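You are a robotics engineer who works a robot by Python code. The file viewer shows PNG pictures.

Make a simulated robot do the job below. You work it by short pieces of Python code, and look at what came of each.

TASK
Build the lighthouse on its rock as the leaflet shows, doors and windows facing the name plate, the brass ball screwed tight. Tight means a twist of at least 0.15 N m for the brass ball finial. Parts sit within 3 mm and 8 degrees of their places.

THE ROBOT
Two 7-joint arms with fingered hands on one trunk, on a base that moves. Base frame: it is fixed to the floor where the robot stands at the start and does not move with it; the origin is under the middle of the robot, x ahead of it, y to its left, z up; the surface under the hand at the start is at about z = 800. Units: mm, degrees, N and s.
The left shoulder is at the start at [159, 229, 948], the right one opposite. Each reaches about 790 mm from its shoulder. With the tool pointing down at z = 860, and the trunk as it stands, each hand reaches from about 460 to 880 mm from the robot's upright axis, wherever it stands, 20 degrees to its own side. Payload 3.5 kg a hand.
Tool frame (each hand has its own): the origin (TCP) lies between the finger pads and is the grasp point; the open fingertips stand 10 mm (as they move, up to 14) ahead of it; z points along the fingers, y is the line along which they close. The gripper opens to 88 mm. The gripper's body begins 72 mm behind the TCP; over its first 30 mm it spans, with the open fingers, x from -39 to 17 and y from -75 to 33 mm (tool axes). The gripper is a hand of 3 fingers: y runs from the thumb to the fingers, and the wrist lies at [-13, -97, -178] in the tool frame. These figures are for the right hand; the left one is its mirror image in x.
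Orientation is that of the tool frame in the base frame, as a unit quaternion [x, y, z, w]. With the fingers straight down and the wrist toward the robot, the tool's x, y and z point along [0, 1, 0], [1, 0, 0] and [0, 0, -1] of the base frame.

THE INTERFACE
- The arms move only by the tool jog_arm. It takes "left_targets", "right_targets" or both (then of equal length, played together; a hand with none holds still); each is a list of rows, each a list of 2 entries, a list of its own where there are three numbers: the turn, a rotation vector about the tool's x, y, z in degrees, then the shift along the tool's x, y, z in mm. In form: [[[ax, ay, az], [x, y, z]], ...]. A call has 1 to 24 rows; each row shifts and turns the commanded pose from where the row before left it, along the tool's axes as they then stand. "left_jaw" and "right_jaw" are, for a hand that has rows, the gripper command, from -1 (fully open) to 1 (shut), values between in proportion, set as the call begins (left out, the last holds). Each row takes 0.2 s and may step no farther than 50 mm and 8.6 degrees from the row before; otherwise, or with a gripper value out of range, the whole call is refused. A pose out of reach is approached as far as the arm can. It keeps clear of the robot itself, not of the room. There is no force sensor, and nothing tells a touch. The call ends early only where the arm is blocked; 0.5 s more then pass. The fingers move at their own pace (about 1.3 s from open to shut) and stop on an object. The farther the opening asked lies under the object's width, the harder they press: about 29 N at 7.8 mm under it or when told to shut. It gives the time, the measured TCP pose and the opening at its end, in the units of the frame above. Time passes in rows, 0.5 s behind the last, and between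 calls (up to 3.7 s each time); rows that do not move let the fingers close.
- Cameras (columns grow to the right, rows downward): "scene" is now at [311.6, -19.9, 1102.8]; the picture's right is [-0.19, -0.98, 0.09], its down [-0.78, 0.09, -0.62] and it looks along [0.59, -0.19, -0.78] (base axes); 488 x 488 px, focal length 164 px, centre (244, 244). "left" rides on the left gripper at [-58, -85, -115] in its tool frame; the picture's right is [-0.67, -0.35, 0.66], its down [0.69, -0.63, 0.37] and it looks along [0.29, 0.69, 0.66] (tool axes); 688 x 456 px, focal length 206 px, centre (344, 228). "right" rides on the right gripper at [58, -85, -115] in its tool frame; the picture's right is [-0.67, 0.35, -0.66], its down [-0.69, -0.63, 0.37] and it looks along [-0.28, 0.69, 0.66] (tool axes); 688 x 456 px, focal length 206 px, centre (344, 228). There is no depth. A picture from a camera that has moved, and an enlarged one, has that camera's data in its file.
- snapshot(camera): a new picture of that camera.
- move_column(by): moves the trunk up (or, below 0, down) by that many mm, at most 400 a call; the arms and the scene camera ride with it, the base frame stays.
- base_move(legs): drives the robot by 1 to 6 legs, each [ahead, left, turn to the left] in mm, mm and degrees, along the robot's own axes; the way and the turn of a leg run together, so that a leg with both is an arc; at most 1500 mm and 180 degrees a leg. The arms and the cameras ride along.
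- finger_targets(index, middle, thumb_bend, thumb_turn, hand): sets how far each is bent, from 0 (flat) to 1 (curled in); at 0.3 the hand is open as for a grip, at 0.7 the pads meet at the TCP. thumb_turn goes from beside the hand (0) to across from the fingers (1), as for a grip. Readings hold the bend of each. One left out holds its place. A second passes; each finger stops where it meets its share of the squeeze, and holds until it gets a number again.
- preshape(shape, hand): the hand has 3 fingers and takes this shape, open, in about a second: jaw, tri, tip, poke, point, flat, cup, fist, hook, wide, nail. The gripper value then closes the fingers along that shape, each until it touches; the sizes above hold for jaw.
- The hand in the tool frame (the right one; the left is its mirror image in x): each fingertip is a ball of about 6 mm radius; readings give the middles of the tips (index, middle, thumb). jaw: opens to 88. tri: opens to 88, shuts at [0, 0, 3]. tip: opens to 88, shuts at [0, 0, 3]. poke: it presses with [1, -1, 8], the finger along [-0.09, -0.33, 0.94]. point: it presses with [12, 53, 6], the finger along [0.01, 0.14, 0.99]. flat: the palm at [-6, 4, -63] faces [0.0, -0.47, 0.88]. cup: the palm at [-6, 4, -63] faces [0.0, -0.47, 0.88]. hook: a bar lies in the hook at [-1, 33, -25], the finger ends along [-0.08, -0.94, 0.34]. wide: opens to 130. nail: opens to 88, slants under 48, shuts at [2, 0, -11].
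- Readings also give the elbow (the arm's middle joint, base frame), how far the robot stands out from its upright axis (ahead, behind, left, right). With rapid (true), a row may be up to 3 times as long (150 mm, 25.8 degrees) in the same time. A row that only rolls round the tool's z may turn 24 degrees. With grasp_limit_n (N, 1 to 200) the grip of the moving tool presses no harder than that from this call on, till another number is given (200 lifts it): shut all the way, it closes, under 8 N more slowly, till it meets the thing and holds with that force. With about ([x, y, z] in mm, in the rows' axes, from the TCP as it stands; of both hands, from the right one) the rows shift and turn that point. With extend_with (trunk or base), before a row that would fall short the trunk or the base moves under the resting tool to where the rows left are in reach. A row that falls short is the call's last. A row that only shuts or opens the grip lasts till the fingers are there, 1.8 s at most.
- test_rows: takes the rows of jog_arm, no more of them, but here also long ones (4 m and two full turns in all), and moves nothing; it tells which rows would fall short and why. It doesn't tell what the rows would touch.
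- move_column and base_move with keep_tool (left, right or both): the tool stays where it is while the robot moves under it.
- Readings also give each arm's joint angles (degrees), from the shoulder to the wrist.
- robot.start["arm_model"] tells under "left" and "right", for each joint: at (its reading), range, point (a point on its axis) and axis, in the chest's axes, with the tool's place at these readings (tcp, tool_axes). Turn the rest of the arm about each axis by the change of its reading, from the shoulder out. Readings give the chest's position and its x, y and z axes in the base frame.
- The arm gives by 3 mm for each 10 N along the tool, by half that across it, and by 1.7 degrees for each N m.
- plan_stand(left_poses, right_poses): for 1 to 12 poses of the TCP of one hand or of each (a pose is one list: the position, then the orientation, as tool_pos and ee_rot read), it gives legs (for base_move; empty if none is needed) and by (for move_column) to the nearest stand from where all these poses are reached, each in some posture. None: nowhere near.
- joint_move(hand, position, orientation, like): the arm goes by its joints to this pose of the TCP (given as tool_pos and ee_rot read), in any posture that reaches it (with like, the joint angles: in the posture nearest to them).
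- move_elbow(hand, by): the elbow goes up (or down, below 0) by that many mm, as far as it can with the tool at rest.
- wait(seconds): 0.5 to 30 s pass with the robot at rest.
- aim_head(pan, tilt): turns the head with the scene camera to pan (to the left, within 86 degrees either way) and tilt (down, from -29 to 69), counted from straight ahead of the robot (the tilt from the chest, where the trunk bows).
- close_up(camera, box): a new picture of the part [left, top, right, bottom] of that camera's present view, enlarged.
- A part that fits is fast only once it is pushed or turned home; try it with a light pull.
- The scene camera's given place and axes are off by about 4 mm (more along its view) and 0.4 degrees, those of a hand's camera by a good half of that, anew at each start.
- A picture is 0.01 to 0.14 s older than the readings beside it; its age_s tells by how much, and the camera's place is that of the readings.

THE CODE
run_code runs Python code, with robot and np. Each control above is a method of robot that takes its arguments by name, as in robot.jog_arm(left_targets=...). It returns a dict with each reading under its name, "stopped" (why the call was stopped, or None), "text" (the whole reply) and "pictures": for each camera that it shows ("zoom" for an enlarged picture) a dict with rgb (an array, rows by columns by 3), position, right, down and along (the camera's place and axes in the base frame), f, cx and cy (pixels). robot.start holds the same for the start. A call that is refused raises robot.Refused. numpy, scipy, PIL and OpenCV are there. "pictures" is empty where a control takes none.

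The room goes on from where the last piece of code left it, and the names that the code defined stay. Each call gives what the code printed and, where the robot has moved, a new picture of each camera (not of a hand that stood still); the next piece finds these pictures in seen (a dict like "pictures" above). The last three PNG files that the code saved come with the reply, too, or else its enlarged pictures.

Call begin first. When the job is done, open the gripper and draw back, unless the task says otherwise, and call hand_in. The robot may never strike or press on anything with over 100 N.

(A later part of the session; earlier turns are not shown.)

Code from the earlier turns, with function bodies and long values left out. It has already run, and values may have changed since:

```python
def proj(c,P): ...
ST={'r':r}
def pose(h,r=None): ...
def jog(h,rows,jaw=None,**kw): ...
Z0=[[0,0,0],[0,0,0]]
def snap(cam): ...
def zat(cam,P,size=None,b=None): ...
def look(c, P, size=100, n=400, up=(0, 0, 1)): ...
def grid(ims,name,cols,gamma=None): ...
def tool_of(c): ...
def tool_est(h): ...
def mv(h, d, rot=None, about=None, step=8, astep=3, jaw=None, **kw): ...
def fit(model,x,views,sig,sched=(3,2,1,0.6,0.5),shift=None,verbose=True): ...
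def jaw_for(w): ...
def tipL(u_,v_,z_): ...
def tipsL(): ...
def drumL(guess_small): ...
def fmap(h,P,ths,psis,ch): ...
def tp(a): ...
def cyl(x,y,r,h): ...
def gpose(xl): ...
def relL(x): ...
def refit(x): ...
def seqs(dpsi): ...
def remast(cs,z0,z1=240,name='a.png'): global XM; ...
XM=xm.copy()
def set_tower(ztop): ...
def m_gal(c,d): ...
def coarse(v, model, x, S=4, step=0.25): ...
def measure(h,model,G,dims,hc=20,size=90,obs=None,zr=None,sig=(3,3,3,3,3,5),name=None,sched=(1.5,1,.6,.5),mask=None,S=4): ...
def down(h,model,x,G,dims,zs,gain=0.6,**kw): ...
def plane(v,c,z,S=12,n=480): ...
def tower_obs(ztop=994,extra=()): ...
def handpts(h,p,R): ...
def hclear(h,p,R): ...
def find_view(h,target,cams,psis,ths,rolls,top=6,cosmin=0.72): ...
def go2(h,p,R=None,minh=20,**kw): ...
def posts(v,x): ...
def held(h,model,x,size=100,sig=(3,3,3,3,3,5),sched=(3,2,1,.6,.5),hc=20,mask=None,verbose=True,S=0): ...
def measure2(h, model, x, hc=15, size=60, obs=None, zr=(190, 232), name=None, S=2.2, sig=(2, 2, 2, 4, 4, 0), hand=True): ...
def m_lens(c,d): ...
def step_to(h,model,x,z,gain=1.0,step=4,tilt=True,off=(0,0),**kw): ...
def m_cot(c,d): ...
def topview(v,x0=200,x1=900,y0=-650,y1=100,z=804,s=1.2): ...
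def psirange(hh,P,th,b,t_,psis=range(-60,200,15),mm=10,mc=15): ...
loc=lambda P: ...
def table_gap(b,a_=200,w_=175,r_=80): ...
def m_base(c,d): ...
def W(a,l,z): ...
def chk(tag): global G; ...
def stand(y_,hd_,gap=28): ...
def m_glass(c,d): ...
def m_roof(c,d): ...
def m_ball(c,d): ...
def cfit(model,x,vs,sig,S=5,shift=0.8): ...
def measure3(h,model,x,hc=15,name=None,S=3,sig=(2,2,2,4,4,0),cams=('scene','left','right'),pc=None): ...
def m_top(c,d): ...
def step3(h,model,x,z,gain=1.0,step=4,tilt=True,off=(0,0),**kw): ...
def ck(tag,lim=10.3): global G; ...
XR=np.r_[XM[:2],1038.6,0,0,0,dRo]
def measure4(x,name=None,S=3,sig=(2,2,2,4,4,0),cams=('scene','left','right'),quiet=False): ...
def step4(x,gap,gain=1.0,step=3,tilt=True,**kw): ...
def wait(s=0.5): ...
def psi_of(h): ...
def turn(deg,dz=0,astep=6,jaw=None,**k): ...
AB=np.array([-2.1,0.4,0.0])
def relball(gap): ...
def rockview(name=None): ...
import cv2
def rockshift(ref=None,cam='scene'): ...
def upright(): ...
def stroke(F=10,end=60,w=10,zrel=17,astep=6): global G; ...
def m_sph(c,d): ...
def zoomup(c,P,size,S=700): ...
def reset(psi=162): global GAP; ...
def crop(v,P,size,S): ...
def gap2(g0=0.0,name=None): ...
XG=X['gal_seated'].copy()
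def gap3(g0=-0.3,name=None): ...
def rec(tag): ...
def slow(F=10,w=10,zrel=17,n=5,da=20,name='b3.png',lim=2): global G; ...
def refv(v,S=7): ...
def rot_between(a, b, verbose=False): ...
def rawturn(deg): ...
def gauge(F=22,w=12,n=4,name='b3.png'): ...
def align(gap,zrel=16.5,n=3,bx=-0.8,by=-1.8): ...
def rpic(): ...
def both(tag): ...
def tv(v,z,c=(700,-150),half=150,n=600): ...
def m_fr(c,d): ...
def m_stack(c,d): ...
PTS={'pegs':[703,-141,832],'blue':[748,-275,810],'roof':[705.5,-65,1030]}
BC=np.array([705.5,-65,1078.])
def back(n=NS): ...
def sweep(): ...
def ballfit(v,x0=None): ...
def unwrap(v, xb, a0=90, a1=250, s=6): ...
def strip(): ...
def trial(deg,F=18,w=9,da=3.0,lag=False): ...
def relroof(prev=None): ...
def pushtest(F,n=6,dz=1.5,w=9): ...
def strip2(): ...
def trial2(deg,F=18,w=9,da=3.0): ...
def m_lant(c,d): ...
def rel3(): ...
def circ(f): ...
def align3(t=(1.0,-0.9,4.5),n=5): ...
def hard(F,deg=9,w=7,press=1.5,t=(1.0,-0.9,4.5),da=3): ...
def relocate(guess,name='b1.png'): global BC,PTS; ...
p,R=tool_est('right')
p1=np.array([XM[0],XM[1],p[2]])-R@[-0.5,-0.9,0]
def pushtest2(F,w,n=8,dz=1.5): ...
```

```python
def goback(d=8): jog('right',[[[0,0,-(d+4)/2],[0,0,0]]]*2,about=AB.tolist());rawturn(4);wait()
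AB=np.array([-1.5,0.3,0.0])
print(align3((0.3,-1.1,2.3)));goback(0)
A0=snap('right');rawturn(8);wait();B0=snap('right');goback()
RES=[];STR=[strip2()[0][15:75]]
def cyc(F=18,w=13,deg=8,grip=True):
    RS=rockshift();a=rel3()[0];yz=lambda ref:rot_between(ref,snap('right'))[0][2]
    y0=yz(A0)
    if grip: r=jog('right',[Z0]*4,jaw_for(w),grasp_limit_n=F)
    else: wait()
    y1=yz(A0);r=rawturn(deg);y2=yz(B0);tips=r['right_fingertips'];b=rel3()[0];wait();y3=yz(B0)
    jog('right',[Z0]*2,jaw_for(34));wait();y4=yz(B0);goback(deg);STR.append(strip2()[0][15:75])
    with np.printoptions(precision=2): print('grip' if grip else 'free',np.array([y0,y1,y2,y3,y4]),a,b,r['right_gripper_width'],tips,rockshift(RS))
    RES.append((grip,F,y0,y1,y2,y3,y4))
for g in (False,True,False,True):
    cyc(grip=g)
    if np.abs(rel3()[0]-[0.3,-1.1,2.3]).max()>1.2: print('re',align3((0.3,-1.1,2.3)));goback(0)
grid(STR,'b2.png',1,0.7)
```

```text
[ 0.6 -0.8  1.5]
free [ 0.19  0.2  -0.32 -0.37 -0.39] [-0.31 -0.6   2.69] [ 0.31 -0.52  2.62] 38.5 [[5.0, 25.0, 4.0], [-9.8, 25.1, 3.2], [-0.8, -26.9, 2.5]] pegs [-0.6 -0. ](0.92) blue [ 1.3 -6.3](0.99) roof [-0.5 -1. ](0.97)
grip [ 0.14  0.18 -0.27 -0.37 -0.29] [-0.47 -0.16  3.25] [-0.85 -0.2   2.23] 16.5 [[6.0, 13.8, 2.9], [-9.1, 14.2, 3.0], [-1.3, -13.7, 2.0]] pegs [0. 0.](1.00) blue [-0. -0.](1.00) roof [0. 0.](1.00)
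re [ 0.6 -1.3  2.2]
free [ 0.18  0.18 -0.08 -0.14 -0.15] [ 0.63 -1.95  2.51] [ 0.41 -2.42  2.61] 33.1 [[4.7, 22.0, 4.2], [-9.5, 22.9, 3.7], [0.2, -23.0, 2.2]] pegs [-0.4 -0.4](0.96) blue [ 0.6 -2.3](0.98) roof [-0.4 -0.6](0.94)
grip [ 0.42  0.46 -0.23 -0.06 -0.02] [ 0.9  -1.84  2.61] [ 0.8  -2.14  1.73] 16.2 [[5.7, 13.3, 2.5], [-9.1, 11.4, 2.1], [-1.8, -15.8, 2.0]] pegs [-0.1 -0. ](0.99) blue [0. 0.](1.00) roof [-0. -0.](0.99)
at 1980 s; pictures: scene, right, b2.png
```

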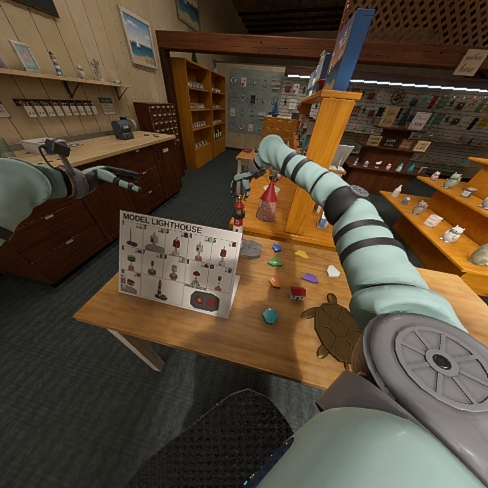

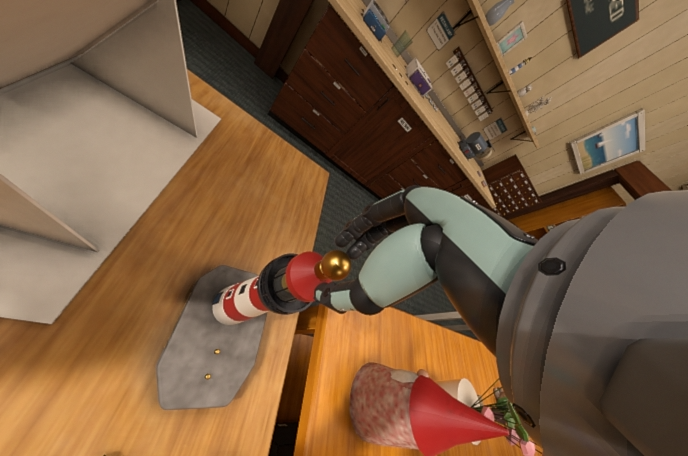

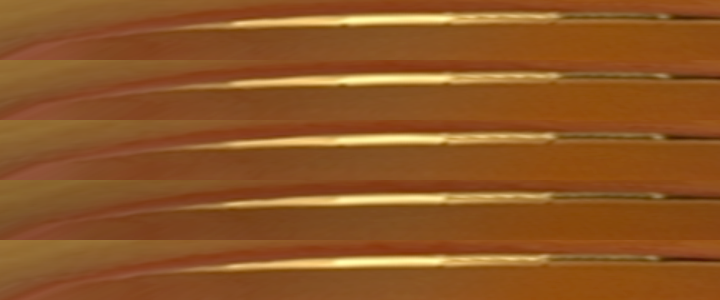

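```python
b=snap('right');UB=proj(b,BC);print(UB)
def tpt(v,P):  # pixel of a tool-frame point
    p,R=tool_of(v);return proj(v,p+R@np.array(P,float))
def track(v0,v,P,n=26,m=30):
    a,b=[cv2.cvtColor(q['rgb'],cv2.COLOR_RGB2GRAY) for q in (v0,v)];u,w=np.round(tpt(v0,P)).astype(int)
    C=cv2.matchTemplate(b[w-n-m:w+n+m,u-n-m:u+n+m],a[w-n:w+n,u-n:u+n],cv2.TM_CCOEFF_NORMED);j,i=np.unravel_index(C.argmax(),C.shape)
    sub=lambda c:0.5*(c[0]-c[2])/(c[0]-2*c[1]+c[2]) if len(c)==3 else 0
    d=np.array([i-m+sub(C[j,i-1:i+2]),j-m+sub(C[j-1:j+2,i])]);J=np.c_[tpt(v0,np.array(P)+[1,0,0])-tpt(v0,P),tpt(v0,np.array(P)+[0,1,0])-tpt(v0,P)]
    return np.linalg.solve(J,d),C.max()
FP={'th':[7,-23,-13],'ix':[9,17,-6],'mi':[-6,17,-6]}
def twist(F=18,w=13,steps=(3,3,3,3,3),t=(1.6,-1.1,2.6),name='b3.png'):
    print('at',align3(t));goback(0);RS=rockshift();a=rel3()[0];s0=strip2()[0][15:75]
    r=jog('right',[Z0]*5,jaw_for(w),grasp_limit_n=F);v0=rpic();V=[v0];print('grip',a,rel3()[0],r['right_gripper_width'],r['right_fingertips']);done=0
    for d in steps:
        r=rawturn(d);done+=d;v=rpic();V.append(v);T={k:track(v0,v,P) for k,P in FP.items()};c=rel3()[0]
        print(done,' '.join('%s %s(%.2f)'%(k,*T[k]) for k in T),'ball',c,r['right_gripper_width'],r['right_fingertips'],r['right_bend'])
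        if T['th'][0][0]>1.5 or abs(c[0]-a[0])>3: print('stop');break
    wait();c0=snap('right');jog('right',[Z0]*2,jaw_for(34));wait()
    with np.printoptions(precision=2): print('spring-back',rot_between(c0,snap('right')))
    jog('right',[[[0,0,-(done+4)/4],[0,0,0]]]*4,about=AB.tolist());rawturn(4);wait();print(rockshift(RS))
    ims=[]
    for v in V:
        im=v['rgb'].copy()
        for P in FP.values(): u=np.round(tpt(v0,P)).astype(int);cv2.rectangle(im,tuple((u-26).tolist()),tuple((u+26).tolist()),(0,255,0),1)
        ims.append(im[:,130:570])
    grid(ims,name,3,0.7);grid([s0,strip2()[0][15:75]],'b2.png',1,0.7)
twist()
```

```text
[336.4 264.4]
at [ 1.6 -0.7  2.9]
grip [ 1.6 -0.8  2.1] [ 1.8 -0.7  1.7] 16.4 [[4.7, 14.8, 3.4], [-9.5, 12.3, 2.3], [-0.2, -15.1, 1.8]]
3 th [-0.4  0.2](0.99) ix [ 0.4 -0.3](0.96) mi [ 0.8 -1. ](0.99) ball [ 2.  -0.8  1.6] 15.3 [[6.4, 15.4, 3.7], [-9.0, 12.0, 2.0], [-1.8, -14.4, 2.1]] [0.61, 0.65, 0.62, 1.0]
6 th [-0.5 -0.3](0.99) ix [ 0.7 -0.5](0.96) mi [ 0.7 -1. ](0.98) ball [ 2.1 -1.   1.8] 15.8 [[6.2, 13.4, 3.5], [-9.0, 12.0, 2.0], [-0.1, -15.6, 2.2]] [0.62, 0.65, 0.62, 1.0]
9 th [-0.8 -0.2](0.97) ix [ 0.  -0.7](0.94) mi [ 0.7 -1.4](0.98) ball [ 1.6 -1.   1.9] 15.1 [[4.9, 14.2, 3.9], [-8.3, 12.0, 3.0], [-0.1, -15.6, 2.2]] [0.62, 0.65, 0.62, 1.0]
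12 th [-0.4 -0.1](0.96) ix [ 0.1 -0.5](0.92) mi [ 0.3 -1.2](0.98) ball [ 1.6 -1.   1.9] 15.2 [[4.9, 14.2, 3.9], [-9.0, 12.6, 1.7], [-0.1, -15.6, 2.2]] [0.62, 0.65, 0.63, 1.0]
15 th [-0.1 -0.1](0.95) ix [ 0.1 -0.7](0.90) mi [-0.  -0.8](0.97) ball [ 1.7 -0.9  2. ] 15.1 [[4.9, 14.2, 3.9], [-9.9, 12.3, 1.9], [0.6, -15.4, 2.4]] [0.62, 0.65, 0.63, 1.0]
spring-back (array([-0.06,  0.02,  0.17]), 164)
pegs [-0.5 -0.1](0.96) blue [ 1.3 -5.5](0.98) roof [-0.4 -0.9](0.97)
at 1999 s; pictures: scene, b3.png, b2.png
```

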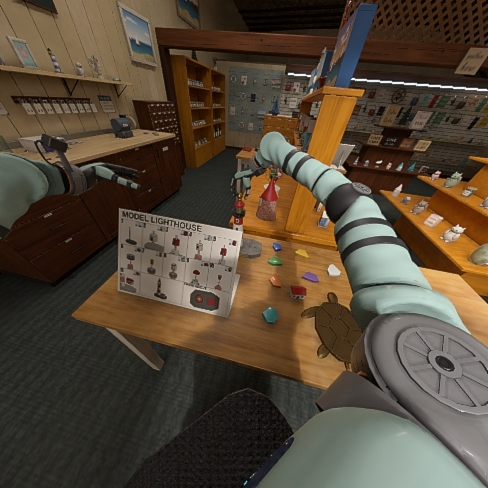

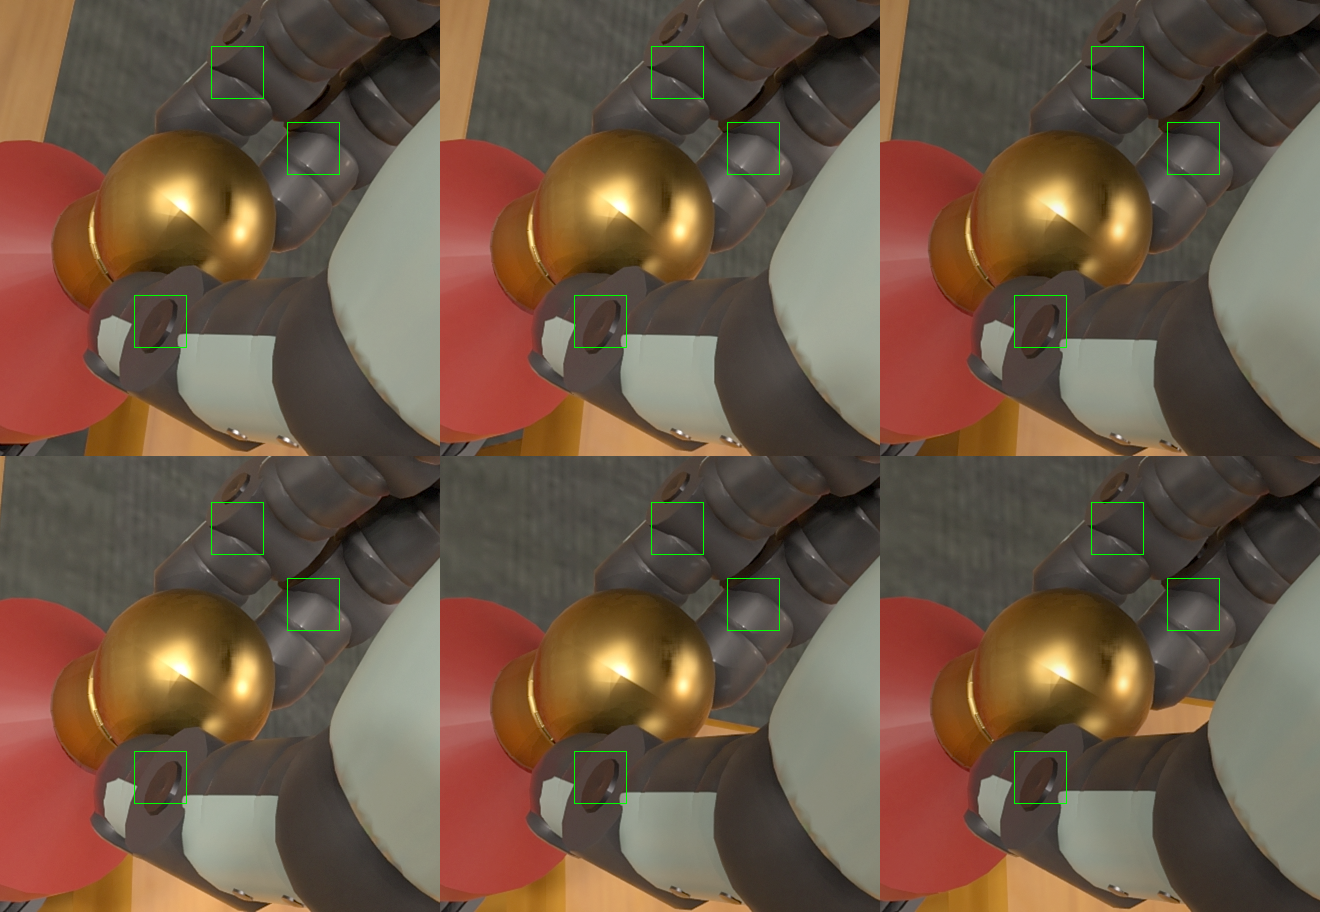

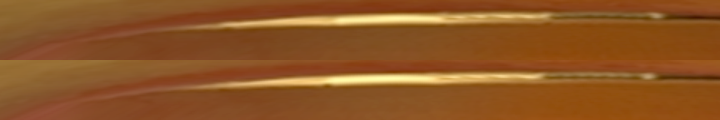

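```python
twist(22,12,(4,4,4),t=(1.8,-1.0,2.4))
```

```text
at [ 2.4 -1.1  1.4]
grip [ 2.6 -1.2  1.6] [ 2.3 -1.1  1.9] 14.7 [[4.7, 14.9, 4.3], [-9.1, 11.1, 3.8], [0.8, -14.7, 2.2]]
4 th [-0.8 -0. ](0.99) ix [-0.  0.](0.97) mi [-0.2  0.1](0.99) ball [ 1.6 -1.   1.9] 14.7 [[5.6, 13.9, 3.3], [-9.0, 11.6, 3.3], [-2.1, -14.9, 1.3]] [0.62, 0.65, 0.62, 1.0]
8 th [-0.8  0. ](0.98) ix [ 0.2 -0.2](0.95) mi [-0.2  0. ](0.98) ball [ 1.9 -1.1  2. ] 14.1 [[5.6, 13.9, 3.3], [-8.7, 10.4, 3.0], [-2.1, -14.9, 1.3]] [0.62, 0.65, 0.62, 1.0]
12 th [-1.3 -0.4](0.97) ix [ 0.5 -0.5](0.92) mi [-0.4  0.2](0.96) ball [ 1.8 -1.4  2.1] 14.9 [[5.6, 13.9, 3.3], [-9.7, 11.4, 2.8], [-2.1, -14.9, 1.3]] [0.63, 0.65, 0.62, 1.0]
spring-back (array([-0.05,  0.01,  0.17]), 175)
pegs [-0.4 -0.2](0.95) blue [ 1.1 -4.5](0.98) roof [-0.3 -0.8](0.95)
at 2011 s; pictures: scene, b3.png, b2.png
```

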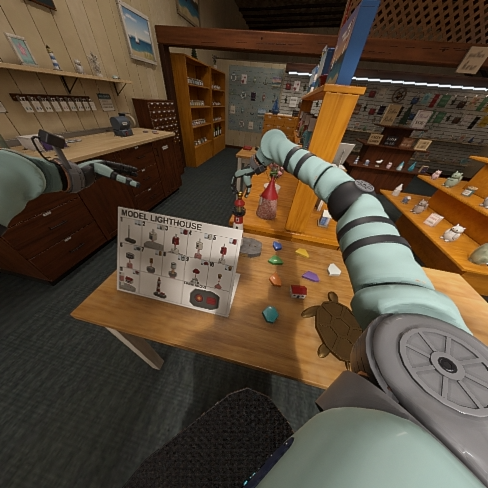

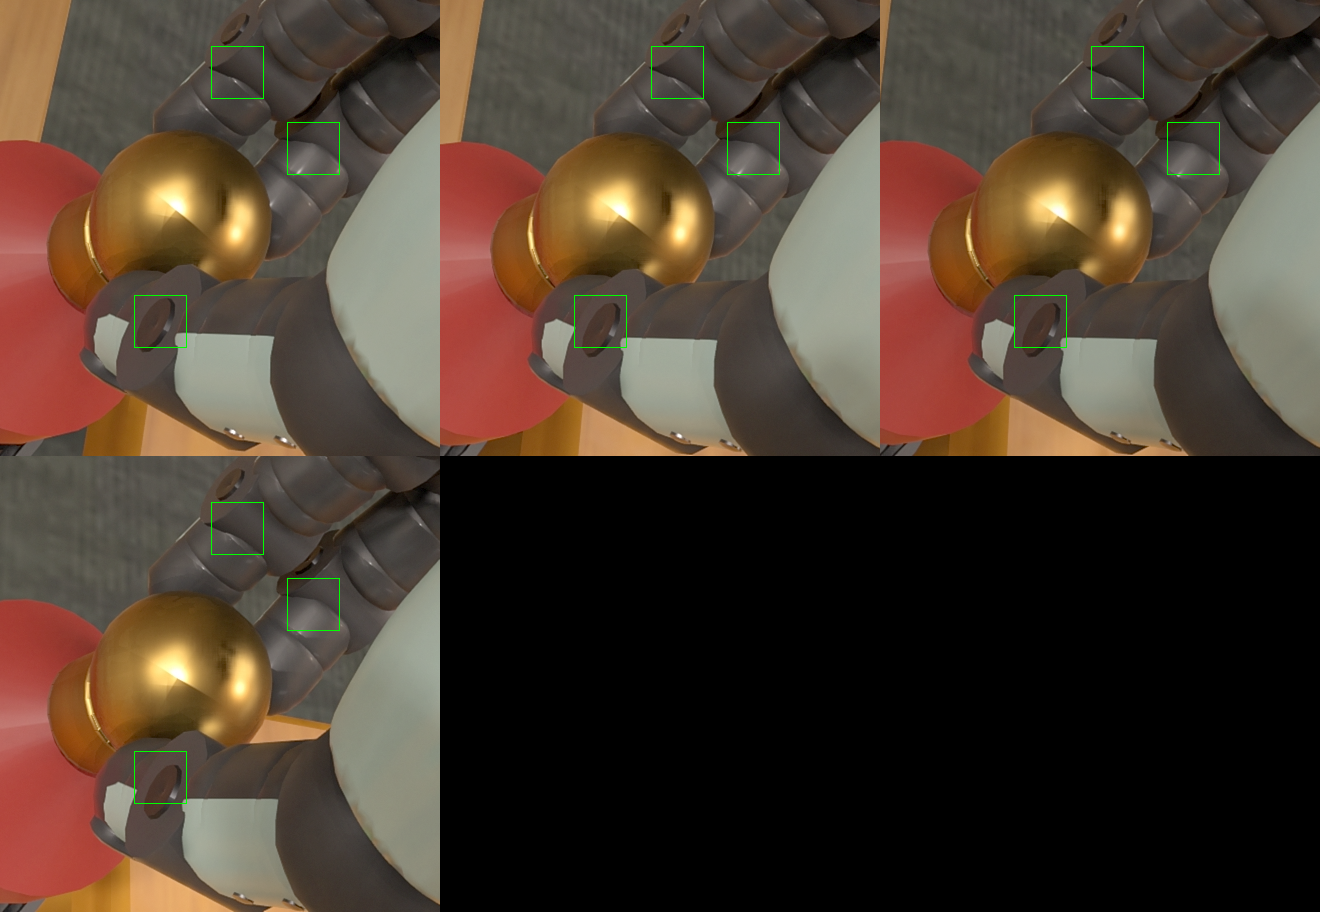

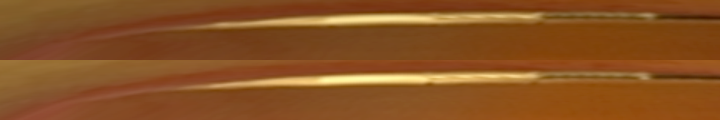

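```python
twist(26,11,(4,4,4),t=(1.8,-1.0,2.0))
```

```text
at [ 2.1 -1.3  2.5]
grip [ 0.8 -1.6  2.8] [ 1.9 -0.5  4.1] 15.8 [[4.8, 15.5, 3.2], [-9.8, 9.9, 1.2], [0.3, -12.5, 1.9]]
4 th [-1.   0.2](0.96) ix [-0.3 -0.1](0.97) mi [ 1.1 -0.3](0.99) ball [ 1.5 -0.5  4.5] 15.5 [[4.4, 15.6, 3.4], [-9.0, 10.9, 2.0], [-2.0, -12.8, 2.3]] [0.63, 0.67, 0.62, 1.0]
8 th [-1.2 -0. ](0.94) ix [ 0.5 -0.5](0.96) mi [ 1.2 -0.3](0.99) ball [ 1.8 -0.6  4.5] 15.6 [[4.6, 14.8, 2.8], [-9.0, 10.9, 2.0], [-1.7, -12.6, 0.3]] [0.63, 0.67, 0.62, 1.0]
12 th [-1.9  0. ](0.88) ix [ 0.8 -0.8](0.93) mi [ 1.2 -0.4](0.99) ball [ 1.6 -0.6  4.9] 15.4 [[6.0, 13.9, 3.0], [-9.0, 10.9, 2.0], [-3.4, -13.6, 2.9]] [0.63, 0.67, 0.63, 1.0]
spring-back (array([0.15, 0.02, 0.06]), 182)
pegs [0.9 0.1](0.95) blue [-2.5 10.6](0.98) roof [0.7 0.9](0.90)
at 2026 s; pictures: scene, b3.png, b2.png
```

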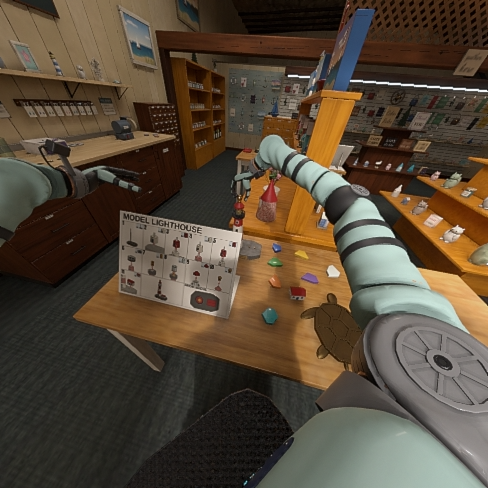

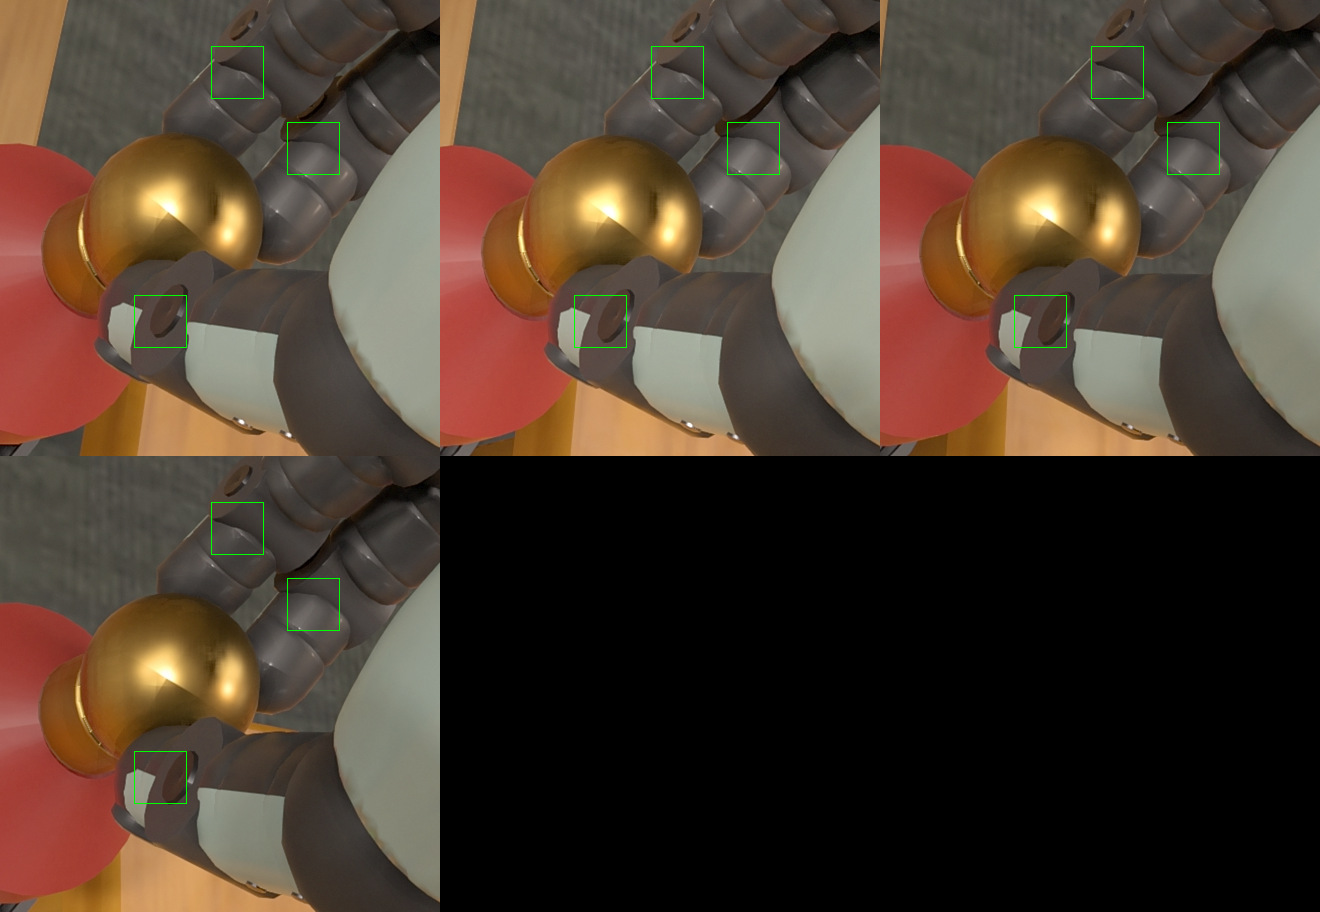

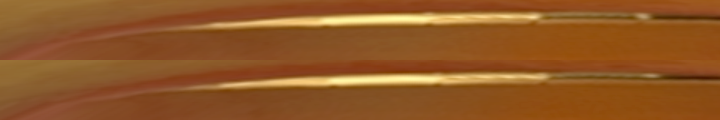

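```python
twist(200,10.5,(4,4,4,4,4),t=(1.6,-1.0,1.6))
```

```text
at [ 1.6 -0.9  1.5]
grip [ 0.9 -1.7  1.7] [ 1.5 -1.3  0.2] 15.1 [[5.3, 13.4, 3.1], [-9.3, 10.4, 1.7], [-0.5, -14.3, 1.2]]
4 th [-0.9  0.5](0.96) ix [-0.1 -0.1](0.98) mi [-0.2  0. ](0.99) ball [ 1.2 -1.  -0.1] 15.1 [[5.4, 14.2, 3.7], [-9.9, 11.0, 2.0], [-0.9, -14.4, 1.3]] [0.64, 0.66, 0.62, 1.0]
8 th [-1.4  0.3](0.93) ix [-0.8 -0.1](0.93) mi [0.3 0.4](0.97) ball [ 0.9 -1.2 -0.1] 15.5 [[3.2, 14.1, 2.6], [-9.0, 12.3, 2.0], [-2.1, -14.2, 1.4]] [0.63, 0.66, 0.62, 1.0]
12 th [-1.9  0.3](0.91) ix [-0.7 -0.3](0.88) mi [0.4 0.4](0.96) ball [ 0.7 -1.1 -0.2] 15.5 [[4.4, 12.6, 3.0], [-9.0, 12.3, 2.0], [-3.7, -14.1, 2.2]] [0.64, 0.66, 0.62, 1.0]
16 th [-2.1  0.3](0.87) ix [-0.8 -0.4](0.85) mi [-0.1  0.3](0.97) ball [ 0.5 -1.  -0.2] 15.4 [[4.4, 12.6, 3.0], [-9.0, 12.3, 2.0], [-3.7, -14.1, 2.2]] [0.64, 0.66, 0.62, 1.0]
20 th [-2.   0.2](0.84) ix [-0.7 -0.5](0.80) mi [-0.2  0.5](0.89) ball [ 0.5 -1.1  0. ] 15.4 [[4.4, 12.6, 3.0], [-9.0, 12.3, 2.0], [-3.7, -14.1, 2.2]] [0.64, 0.66, 0.62, 1.0]
spring-back (array([-0.04, -0.02,  0.13]), 125)
pegs [-1.   0.3](0.96) blue [ 0.  -0.1](1.00) roof [-0.9 -0.5](0.95)
at 2038 s; pictures: scene, b3.png, b2.png
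```

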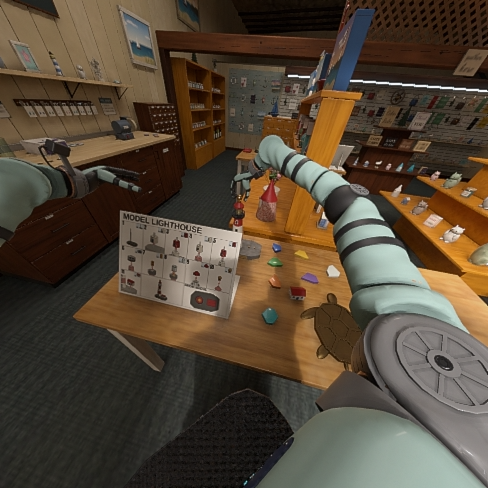

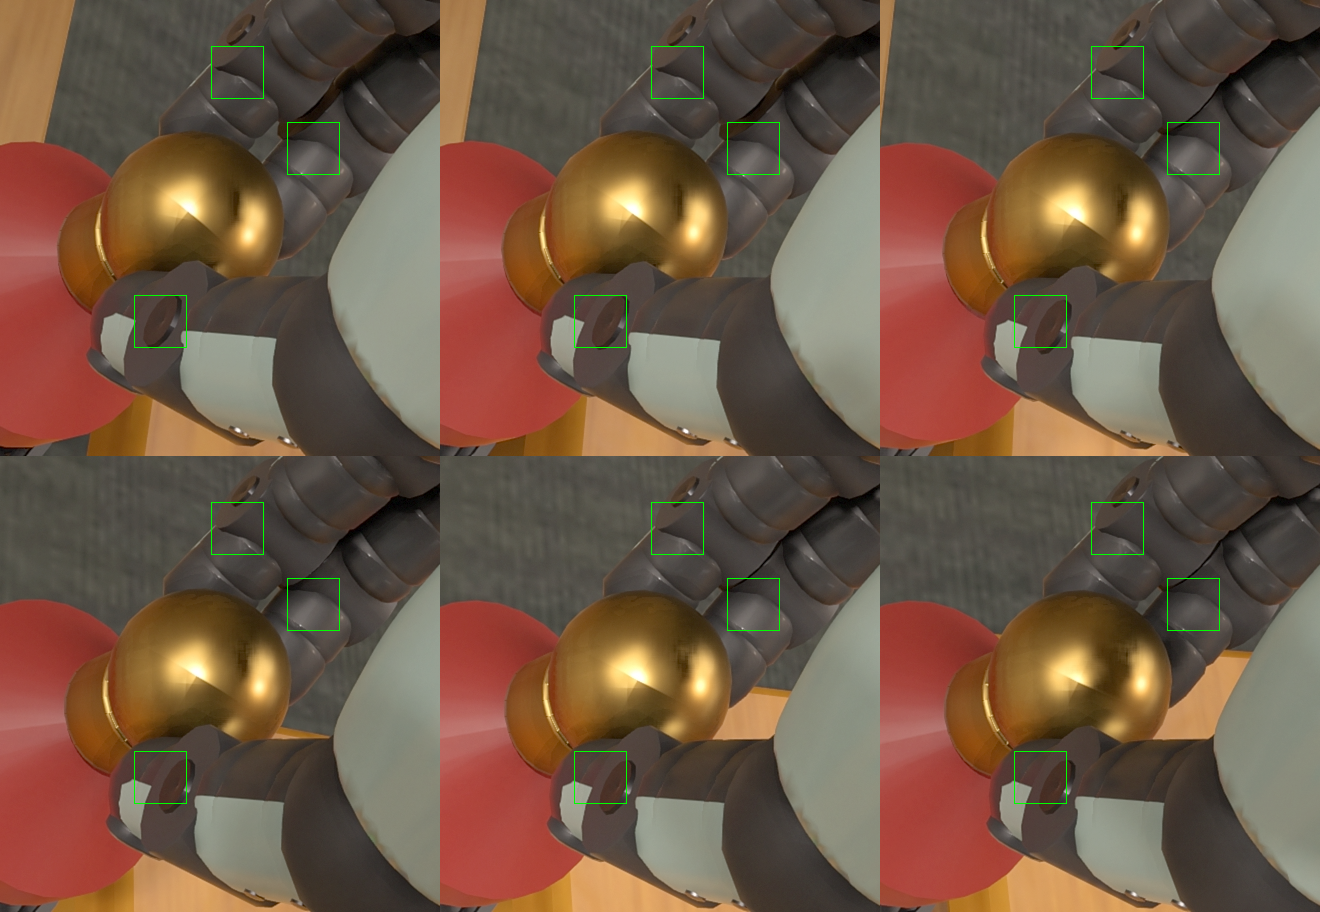

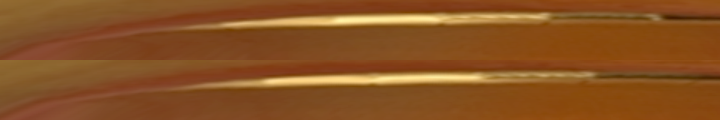

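```python
twist(200,10.5,(5,5,5,5,4),t=(1.6,-1.0,1.2))
```

```text
at [ 1.4 -0.6  2.3]
grip [ 1.2 -0.8  2.2] [ 1.4 -0.6  0.6] 16.4 [[4.8, 14.5, 3.2], [-9.5, 11.4, 2.5], [0.1, -14.0, 2.3]]
5 th [-0.8  0.2](0.98) ix [-0.  0.](0.97) mi [-0.2  0. ](0.99) ball [ 1.2 -0.5  0.3] 15.8 [[4.8, 14.5, 3.2], [-9.5, 11.4, 2.5], [-0.8, -13.8, 2.6]] [0.63, 0.66, 0.62, 1.0]
10 th [-2.   0.2](0.91) ix [ 0.  -0.1](0.93) mi [-0.9  0.3](0.98) ball [ 0.5 -0.5  0.1] 15.7 [[5.1, 14.7, 2.7], [-10.4, 12.1, 1.8], [-2.9, -12.9, 2.1]] [0.63, 0.66, 0.61, 1.0]
15 th [-1.9  0.2](0.89) ix [ 0.  -0.3](0.89) mi [-1.2 -0.1](0.96) ball [ 0.9 -0.6  0.1] 15.9 [[5.1, 14.7, 2.7], [-9.6, 11.4, 2.1], [-2.9, -12.9, 2.1]] [0.63, 0.66, 0.61, 1.0]
20 th [-1.9  0.5](0.86) ix [ 2.1 -0.7](0.84) mi [0.1 0.7](0.60) ball [ 1.9 -0.4 -0.2] 16.5 [[6.8, 13.1, 2.4], [-9.7, 12.1, 2.4], [-1.8, -13.0, 0.9]] [0.64, 0.66, 0.61, 1.0]
24 th [-1.9  0.6](0.84) ix [ 1.6 -0.6](0.77) mi [ 0.5 -1. ](0.58) ball [ 1.8 -0.1 -0.1] 16.4 [[6.0, 14.2, 2.9], [-9.3, 10.9, 2.3], [-1.8, -13.0, 0.9]] [0.64, 0.67, 0.61, 1.0]
spring-back (array([-0.1 , -0.  ,  0.16]), 91)
pegs [-0.7  0. ](0.96) blue [ 0.1 -0. ](1.00) roof [-0.6 -0.6](0.93)
at 2055 s; pictures: scene, b3.png, b2.png
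```

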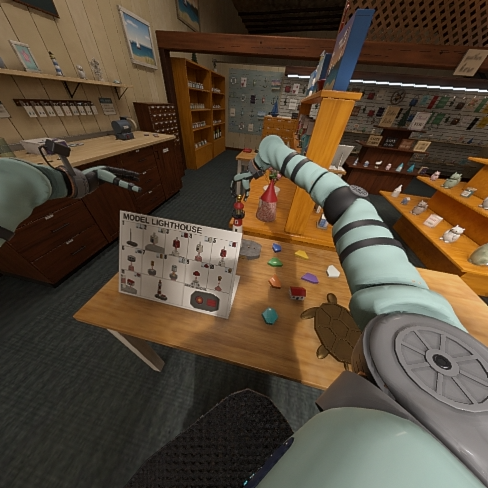

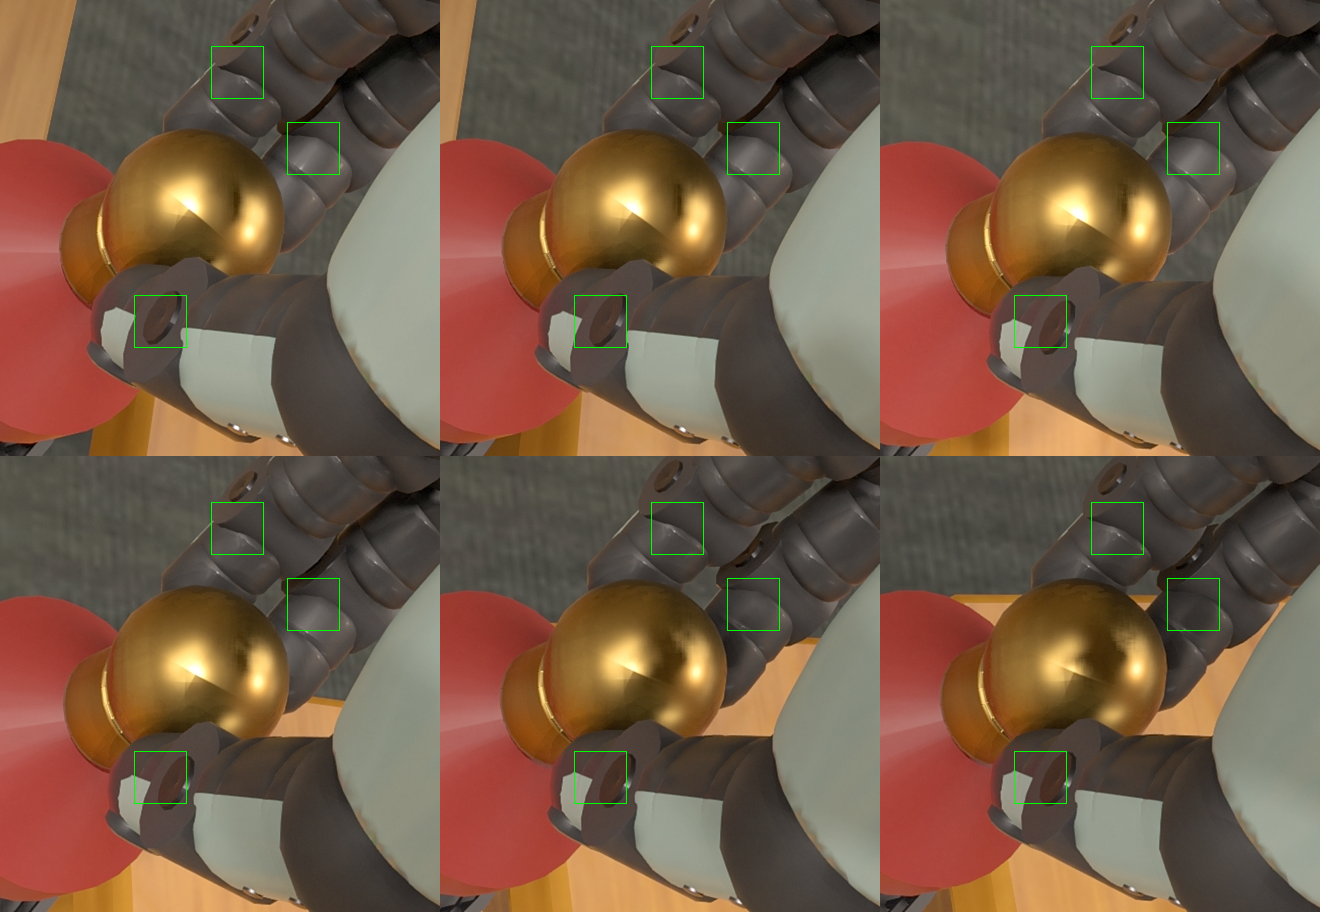

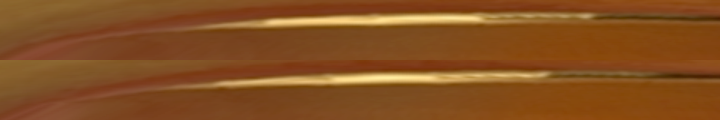

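```python
SS=[strip2()[0][15:75]]
for i in range(2):
    twist(200,10.5,(6,6,6,4),t=(1.6,-1.0,1.2));SS.append(strip2()[0][15:75])
grid(SS,'b2.png',1,0.7)
```

```text
at [ 2.  -1.3  1.1]
grip [ 1.7 -1.7  0.4] [ 3.1 -0.2 -1.6] 13.4 [[5.9, 14.8, 2.9], [-9.0, 10.0, 2.2], [-0.1, -12.5, 2.1]]
6 th [-0.9 -0.6](0.95) ix [-0.3 -0.5](0.93) mi [ 0.1 -0.1](0.99) ball [ 2.5 -0.5 -1.1] 13.9 [[5.4, 13.7, 2.8], [-9.0, 10.0, 2.2], [-1.9, -12.8, 1.3]] [0.63, 0.67, 0.63, 1.0]
12 th [-2.1 -0.8](0.86) ix [-1.2 -0.5](0.87) mi [-0.   0.1](0.96) ball [ 2.1 -0.8 -1.3] 13.8 [[4.2, 13.6, 2.7], [-9.0, 10.0, 2.2], [-2.7, -12.8, 2.5]] [0.63, 0.67, 0.63, 1.0]
18 th [-2.4 -0.8](0.81) ix [-0.2 -1. ](0.84) mi [-0.4  0.5](0.96) ball [ 2.5 -1.1 -1.6] 14.8 [[4.6, 13.0, 3.4], [-9.0, 10.0, 2.2], [-2.7, -12.8, 2.5]] [0.64, 0.68, 0.63, 1.0]
22 th [-1.4 -0.8](0.84) ix [ 0.1 -1.1](0.79) mi [-5.6  0.7](0.50) ball [ 3.1 -1.2 -1.5] 13.3 [[5.4, 13.2, 2.8], [-9.0, 9.2, 1.0], [-1.5, -12.6, 1.3]] [0.64, 0.68, 0.63, 1.0]
spring-back (array([-0.08,  0.02,  0.16]), 110)
pegs [-2.6  0.8](0.93) blue [ 0.1 -0. ](0.99) roof [-2.3 -0.1](0.94)
at [-0.   0.2  4.9]
grip [ 0.4 -0.1  3.2] [-5.   2.3  6.6] 13.6 [[11.1, 7.7, 1.7], [-11.2, 14.8, 2.3], [0.3, -8.3, -0.5]]
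6 th [2.5 0.1](0.96) ix [-1.7 -1.6](0.85) mi [-0.4  0.6](0.65) ball [-4.5 -5.3  2.2] 12.7 [[4.2, 7.1, 2.3], [-9.1, 15.7, 2.6], [2.4, -6.6, 1.0]] [0.7, 0.62, 0.66, 1.0]
stop
spring-back (array([0.24, 0.03, 0.29]), 189)
pegs [-1.2 -2.1](0.90) blue [-0.  0.](1.00) roof [ 0.1 -3.7](0.91)
at 2082 s; pictures: scene, b3.png, b2.png
```

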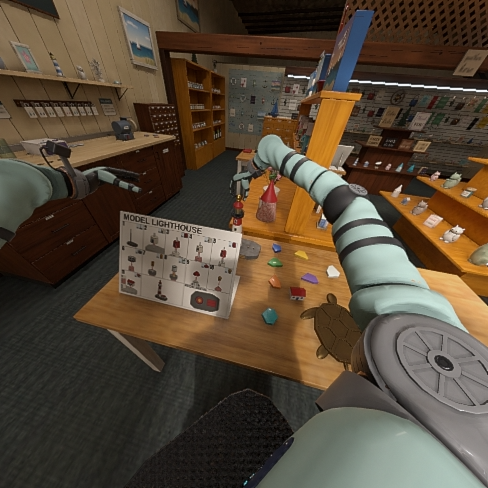

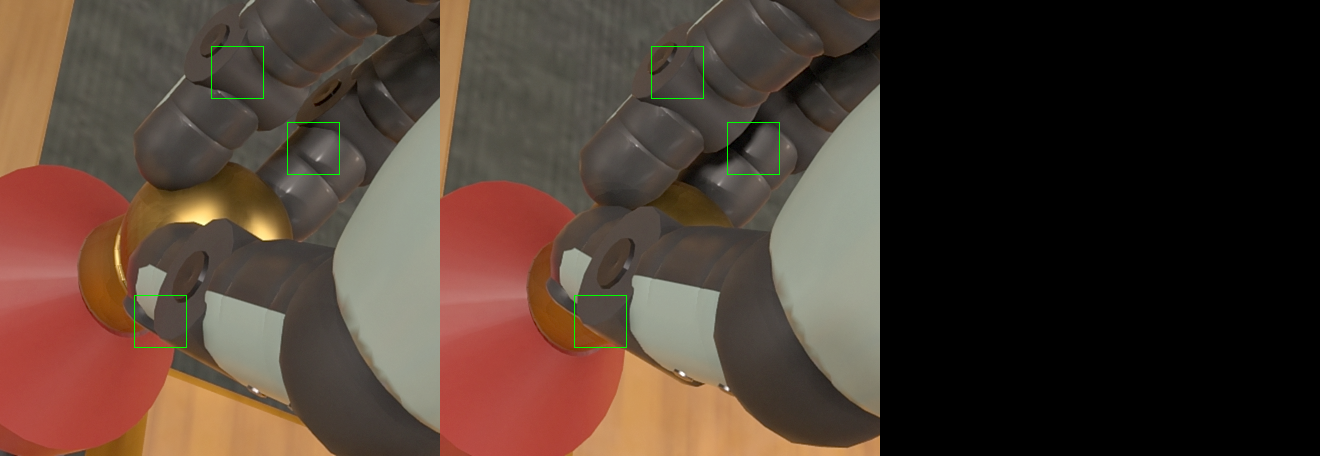

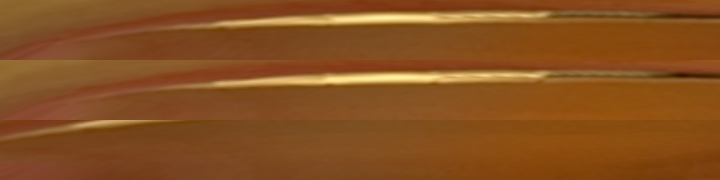

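```python
jog('right',[Z0]*2,jaw_for(56),grasp_limit_n=18);mv('right',[0,0,35]);wait()
relocate([725,-66]);print(XM[:2])
```

```text
scene [726.7 -63.9] [111]
left [727.8 -65.5] [105]
right [725.8 -65.3] [91]
[726.8 -64.9]
at 2085 s; pictures: scene, right, b1.png
```

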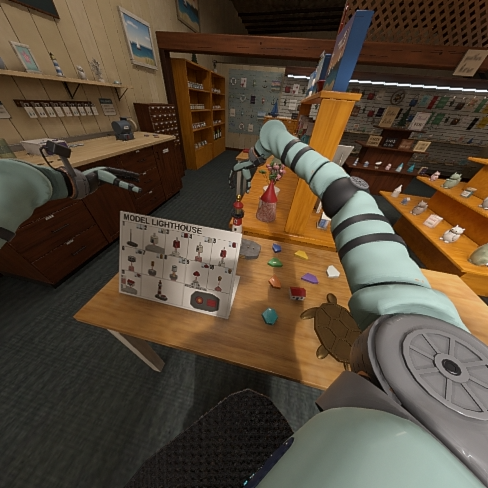

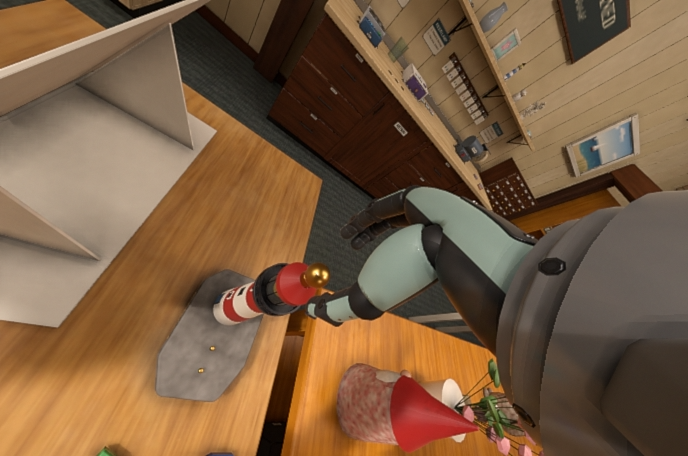

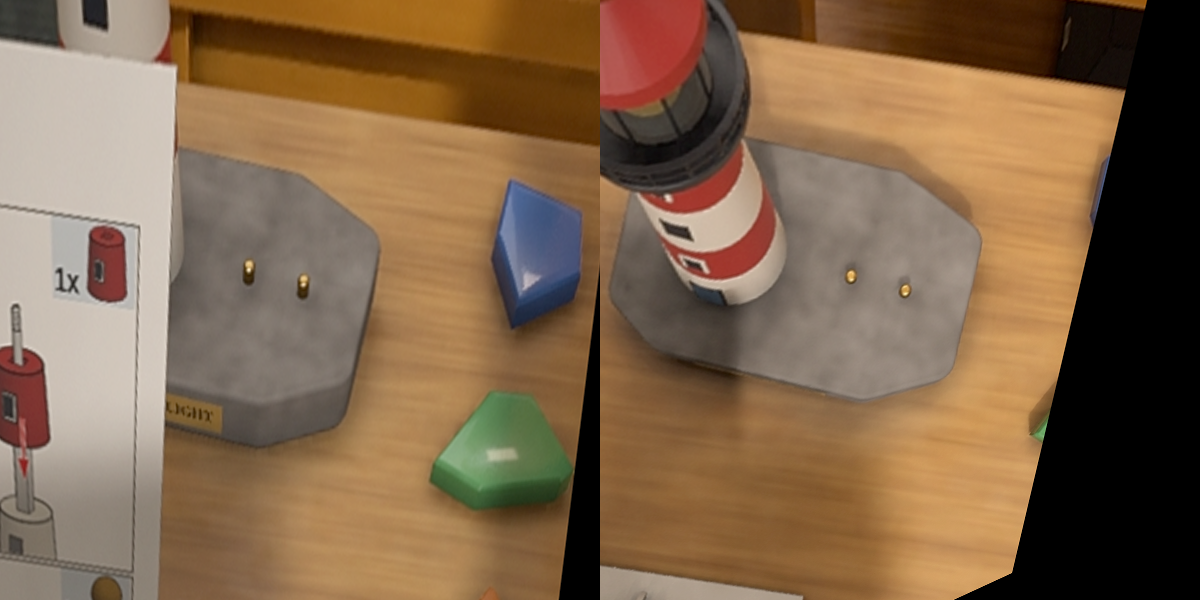

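```python
PTS['pegs']=[708,-138,832]
def align3(t=(1.0,-0.9,4.5),n=8,tol=0.5):
    t=np.array(t,float)
    for i in range(n):
        a,k=rel3();e=a-t
        if k>55 and np.abs(e).max()<tol: return a
        assert k>45 and np.abs(e).max()<12,('bad fit',a,k)
        jog('right',[[[0,0,0],(e*0.8).tolist()]]);wait()
    a,k=rel3();assert np.abs(a-t).max()<1.0,('not aligned',a);return a
p,R=tool_est('right');p1=np.array([XM[0],XM[1],p[2]])-R@[-0.5,-0.9,0];mv('right',p1-p);jog('right',[Z0],jaw_for(40));wait();a=rel3();print(a);mv('right',[0,0,-(a[0][2]-14)]);wait();print(rel3())
mv('right',[0,0,-10]);wait();print(align3((1.0,-0.9,-1.5)))
def ltrack(ref=None):
    # roof and ball against the shelf behind, left camera; shifts in mm (right, up)
    v=look(zat('left',[XM[0],XM[1],1040],150),[XM[0],XM[1],1040],140,560)
    if ref is None: return v
    a,b=[cv2.cvtColor(q['rgb'],cv2.COLOR_RGB2GRAY) for q in (ref,v)];out=[]
    for (u,w,n) in ((280,300,90),):
        m=30;C=cv2.matchTemplate(b[w-n-m:w+n+m,u-n-m:u+n+m],a[w-n:w+n,u-n:u+n],cv2.TM_CCOEFF_NORMED);j,i=np.unravel_index(C.argmax(),C.shape);out.append(np.array([i-m,m-j])/4)
    return out[0]
RS=rockshift();a0=rel3()[0];z0=np.mean([pose('right')[0][2],tool_of(snap('right'))[0][2]])
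r=jog('right',[Z0]*6,jaw_for(12),grasp_limit_n=12);print('grip',a0,rel3(),r['right_gripper_width'],r['right_fingertips'],rockshift(RS))
for i in range(6):
    r=jog('right',[[[0,0,0],[0,0,-1.0]]]);wait();z=np.mean([pose('right')[0][2],tool_of(snap('right'))[0][2]]);s=rockshift(RS);a=rel3()[0];print(i+1,'dz %.1f'%(z-z0),a,s)
    if np.array(s.split('[')[3].split(']')[0].split(),float)[1]<-2.0: break
UP=i+1
```

```text
(array([-1. , -2.3, 40.8]), 94)
(array([-0.5, -2.5, 13.6]), 86)
[ 1.4 -0.8 -1.6]
grip [ 1.4 -0.8 -1.5] (array([ 1. , -0.4, -1.8]), 93) 15.5 [[5.3, 13.9, 2.4], [-9.6, 12.1, 1.7], [0.2, -12.6, 2.3]] pegs [0. 0.](0.98) blue [-0.1  0.1](0.99) roof [-0.  0.](0.98)
1 dz -1.2 [ 0.9 -0.5 -1.4] pegs [0.  0.1](0.94) blue [-0.1  0.5](0.98) roof [0.  0.1](0.96)
2 dz -0.0 [ 1.1 -0.5 -1.1] pegs [0.  0.1](0.94) blue [0.1 0.4](0.98) roof [-0.1 -0. ](0.97)
3 dz 0.1 [ 1.  -0.8 -0.9] pegs [-0.1  0.1](0.91) blue [-0.2  0.4](0.98) roof [-0.2  0. ](0.92)
4 dz 0.7 [ 1.  -0.7 -0.5] pegs [-0.2  0.2](0.94) blue [0.2 0.3](0.98) roof [-0.3 -0.1](0.97)
5 dz 1.4 [ 1.3 -1.2  0. ] pegs [-0.3  0.1](0.93) blue [0.  0.3](0.99) roof [-0.4 -0.2](0.94)
6 dz 1.6 [ 0.6 -1.1  0.2] pegs [-0.5  0.2](0.94) blue [0.4 0.3](0.98) roof [-0.4 -0.3](0.99)
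at 2106 s; pictures: scene, right, 5931_zoom.png, 5935_zoom.png, 5937_zoom.png
```

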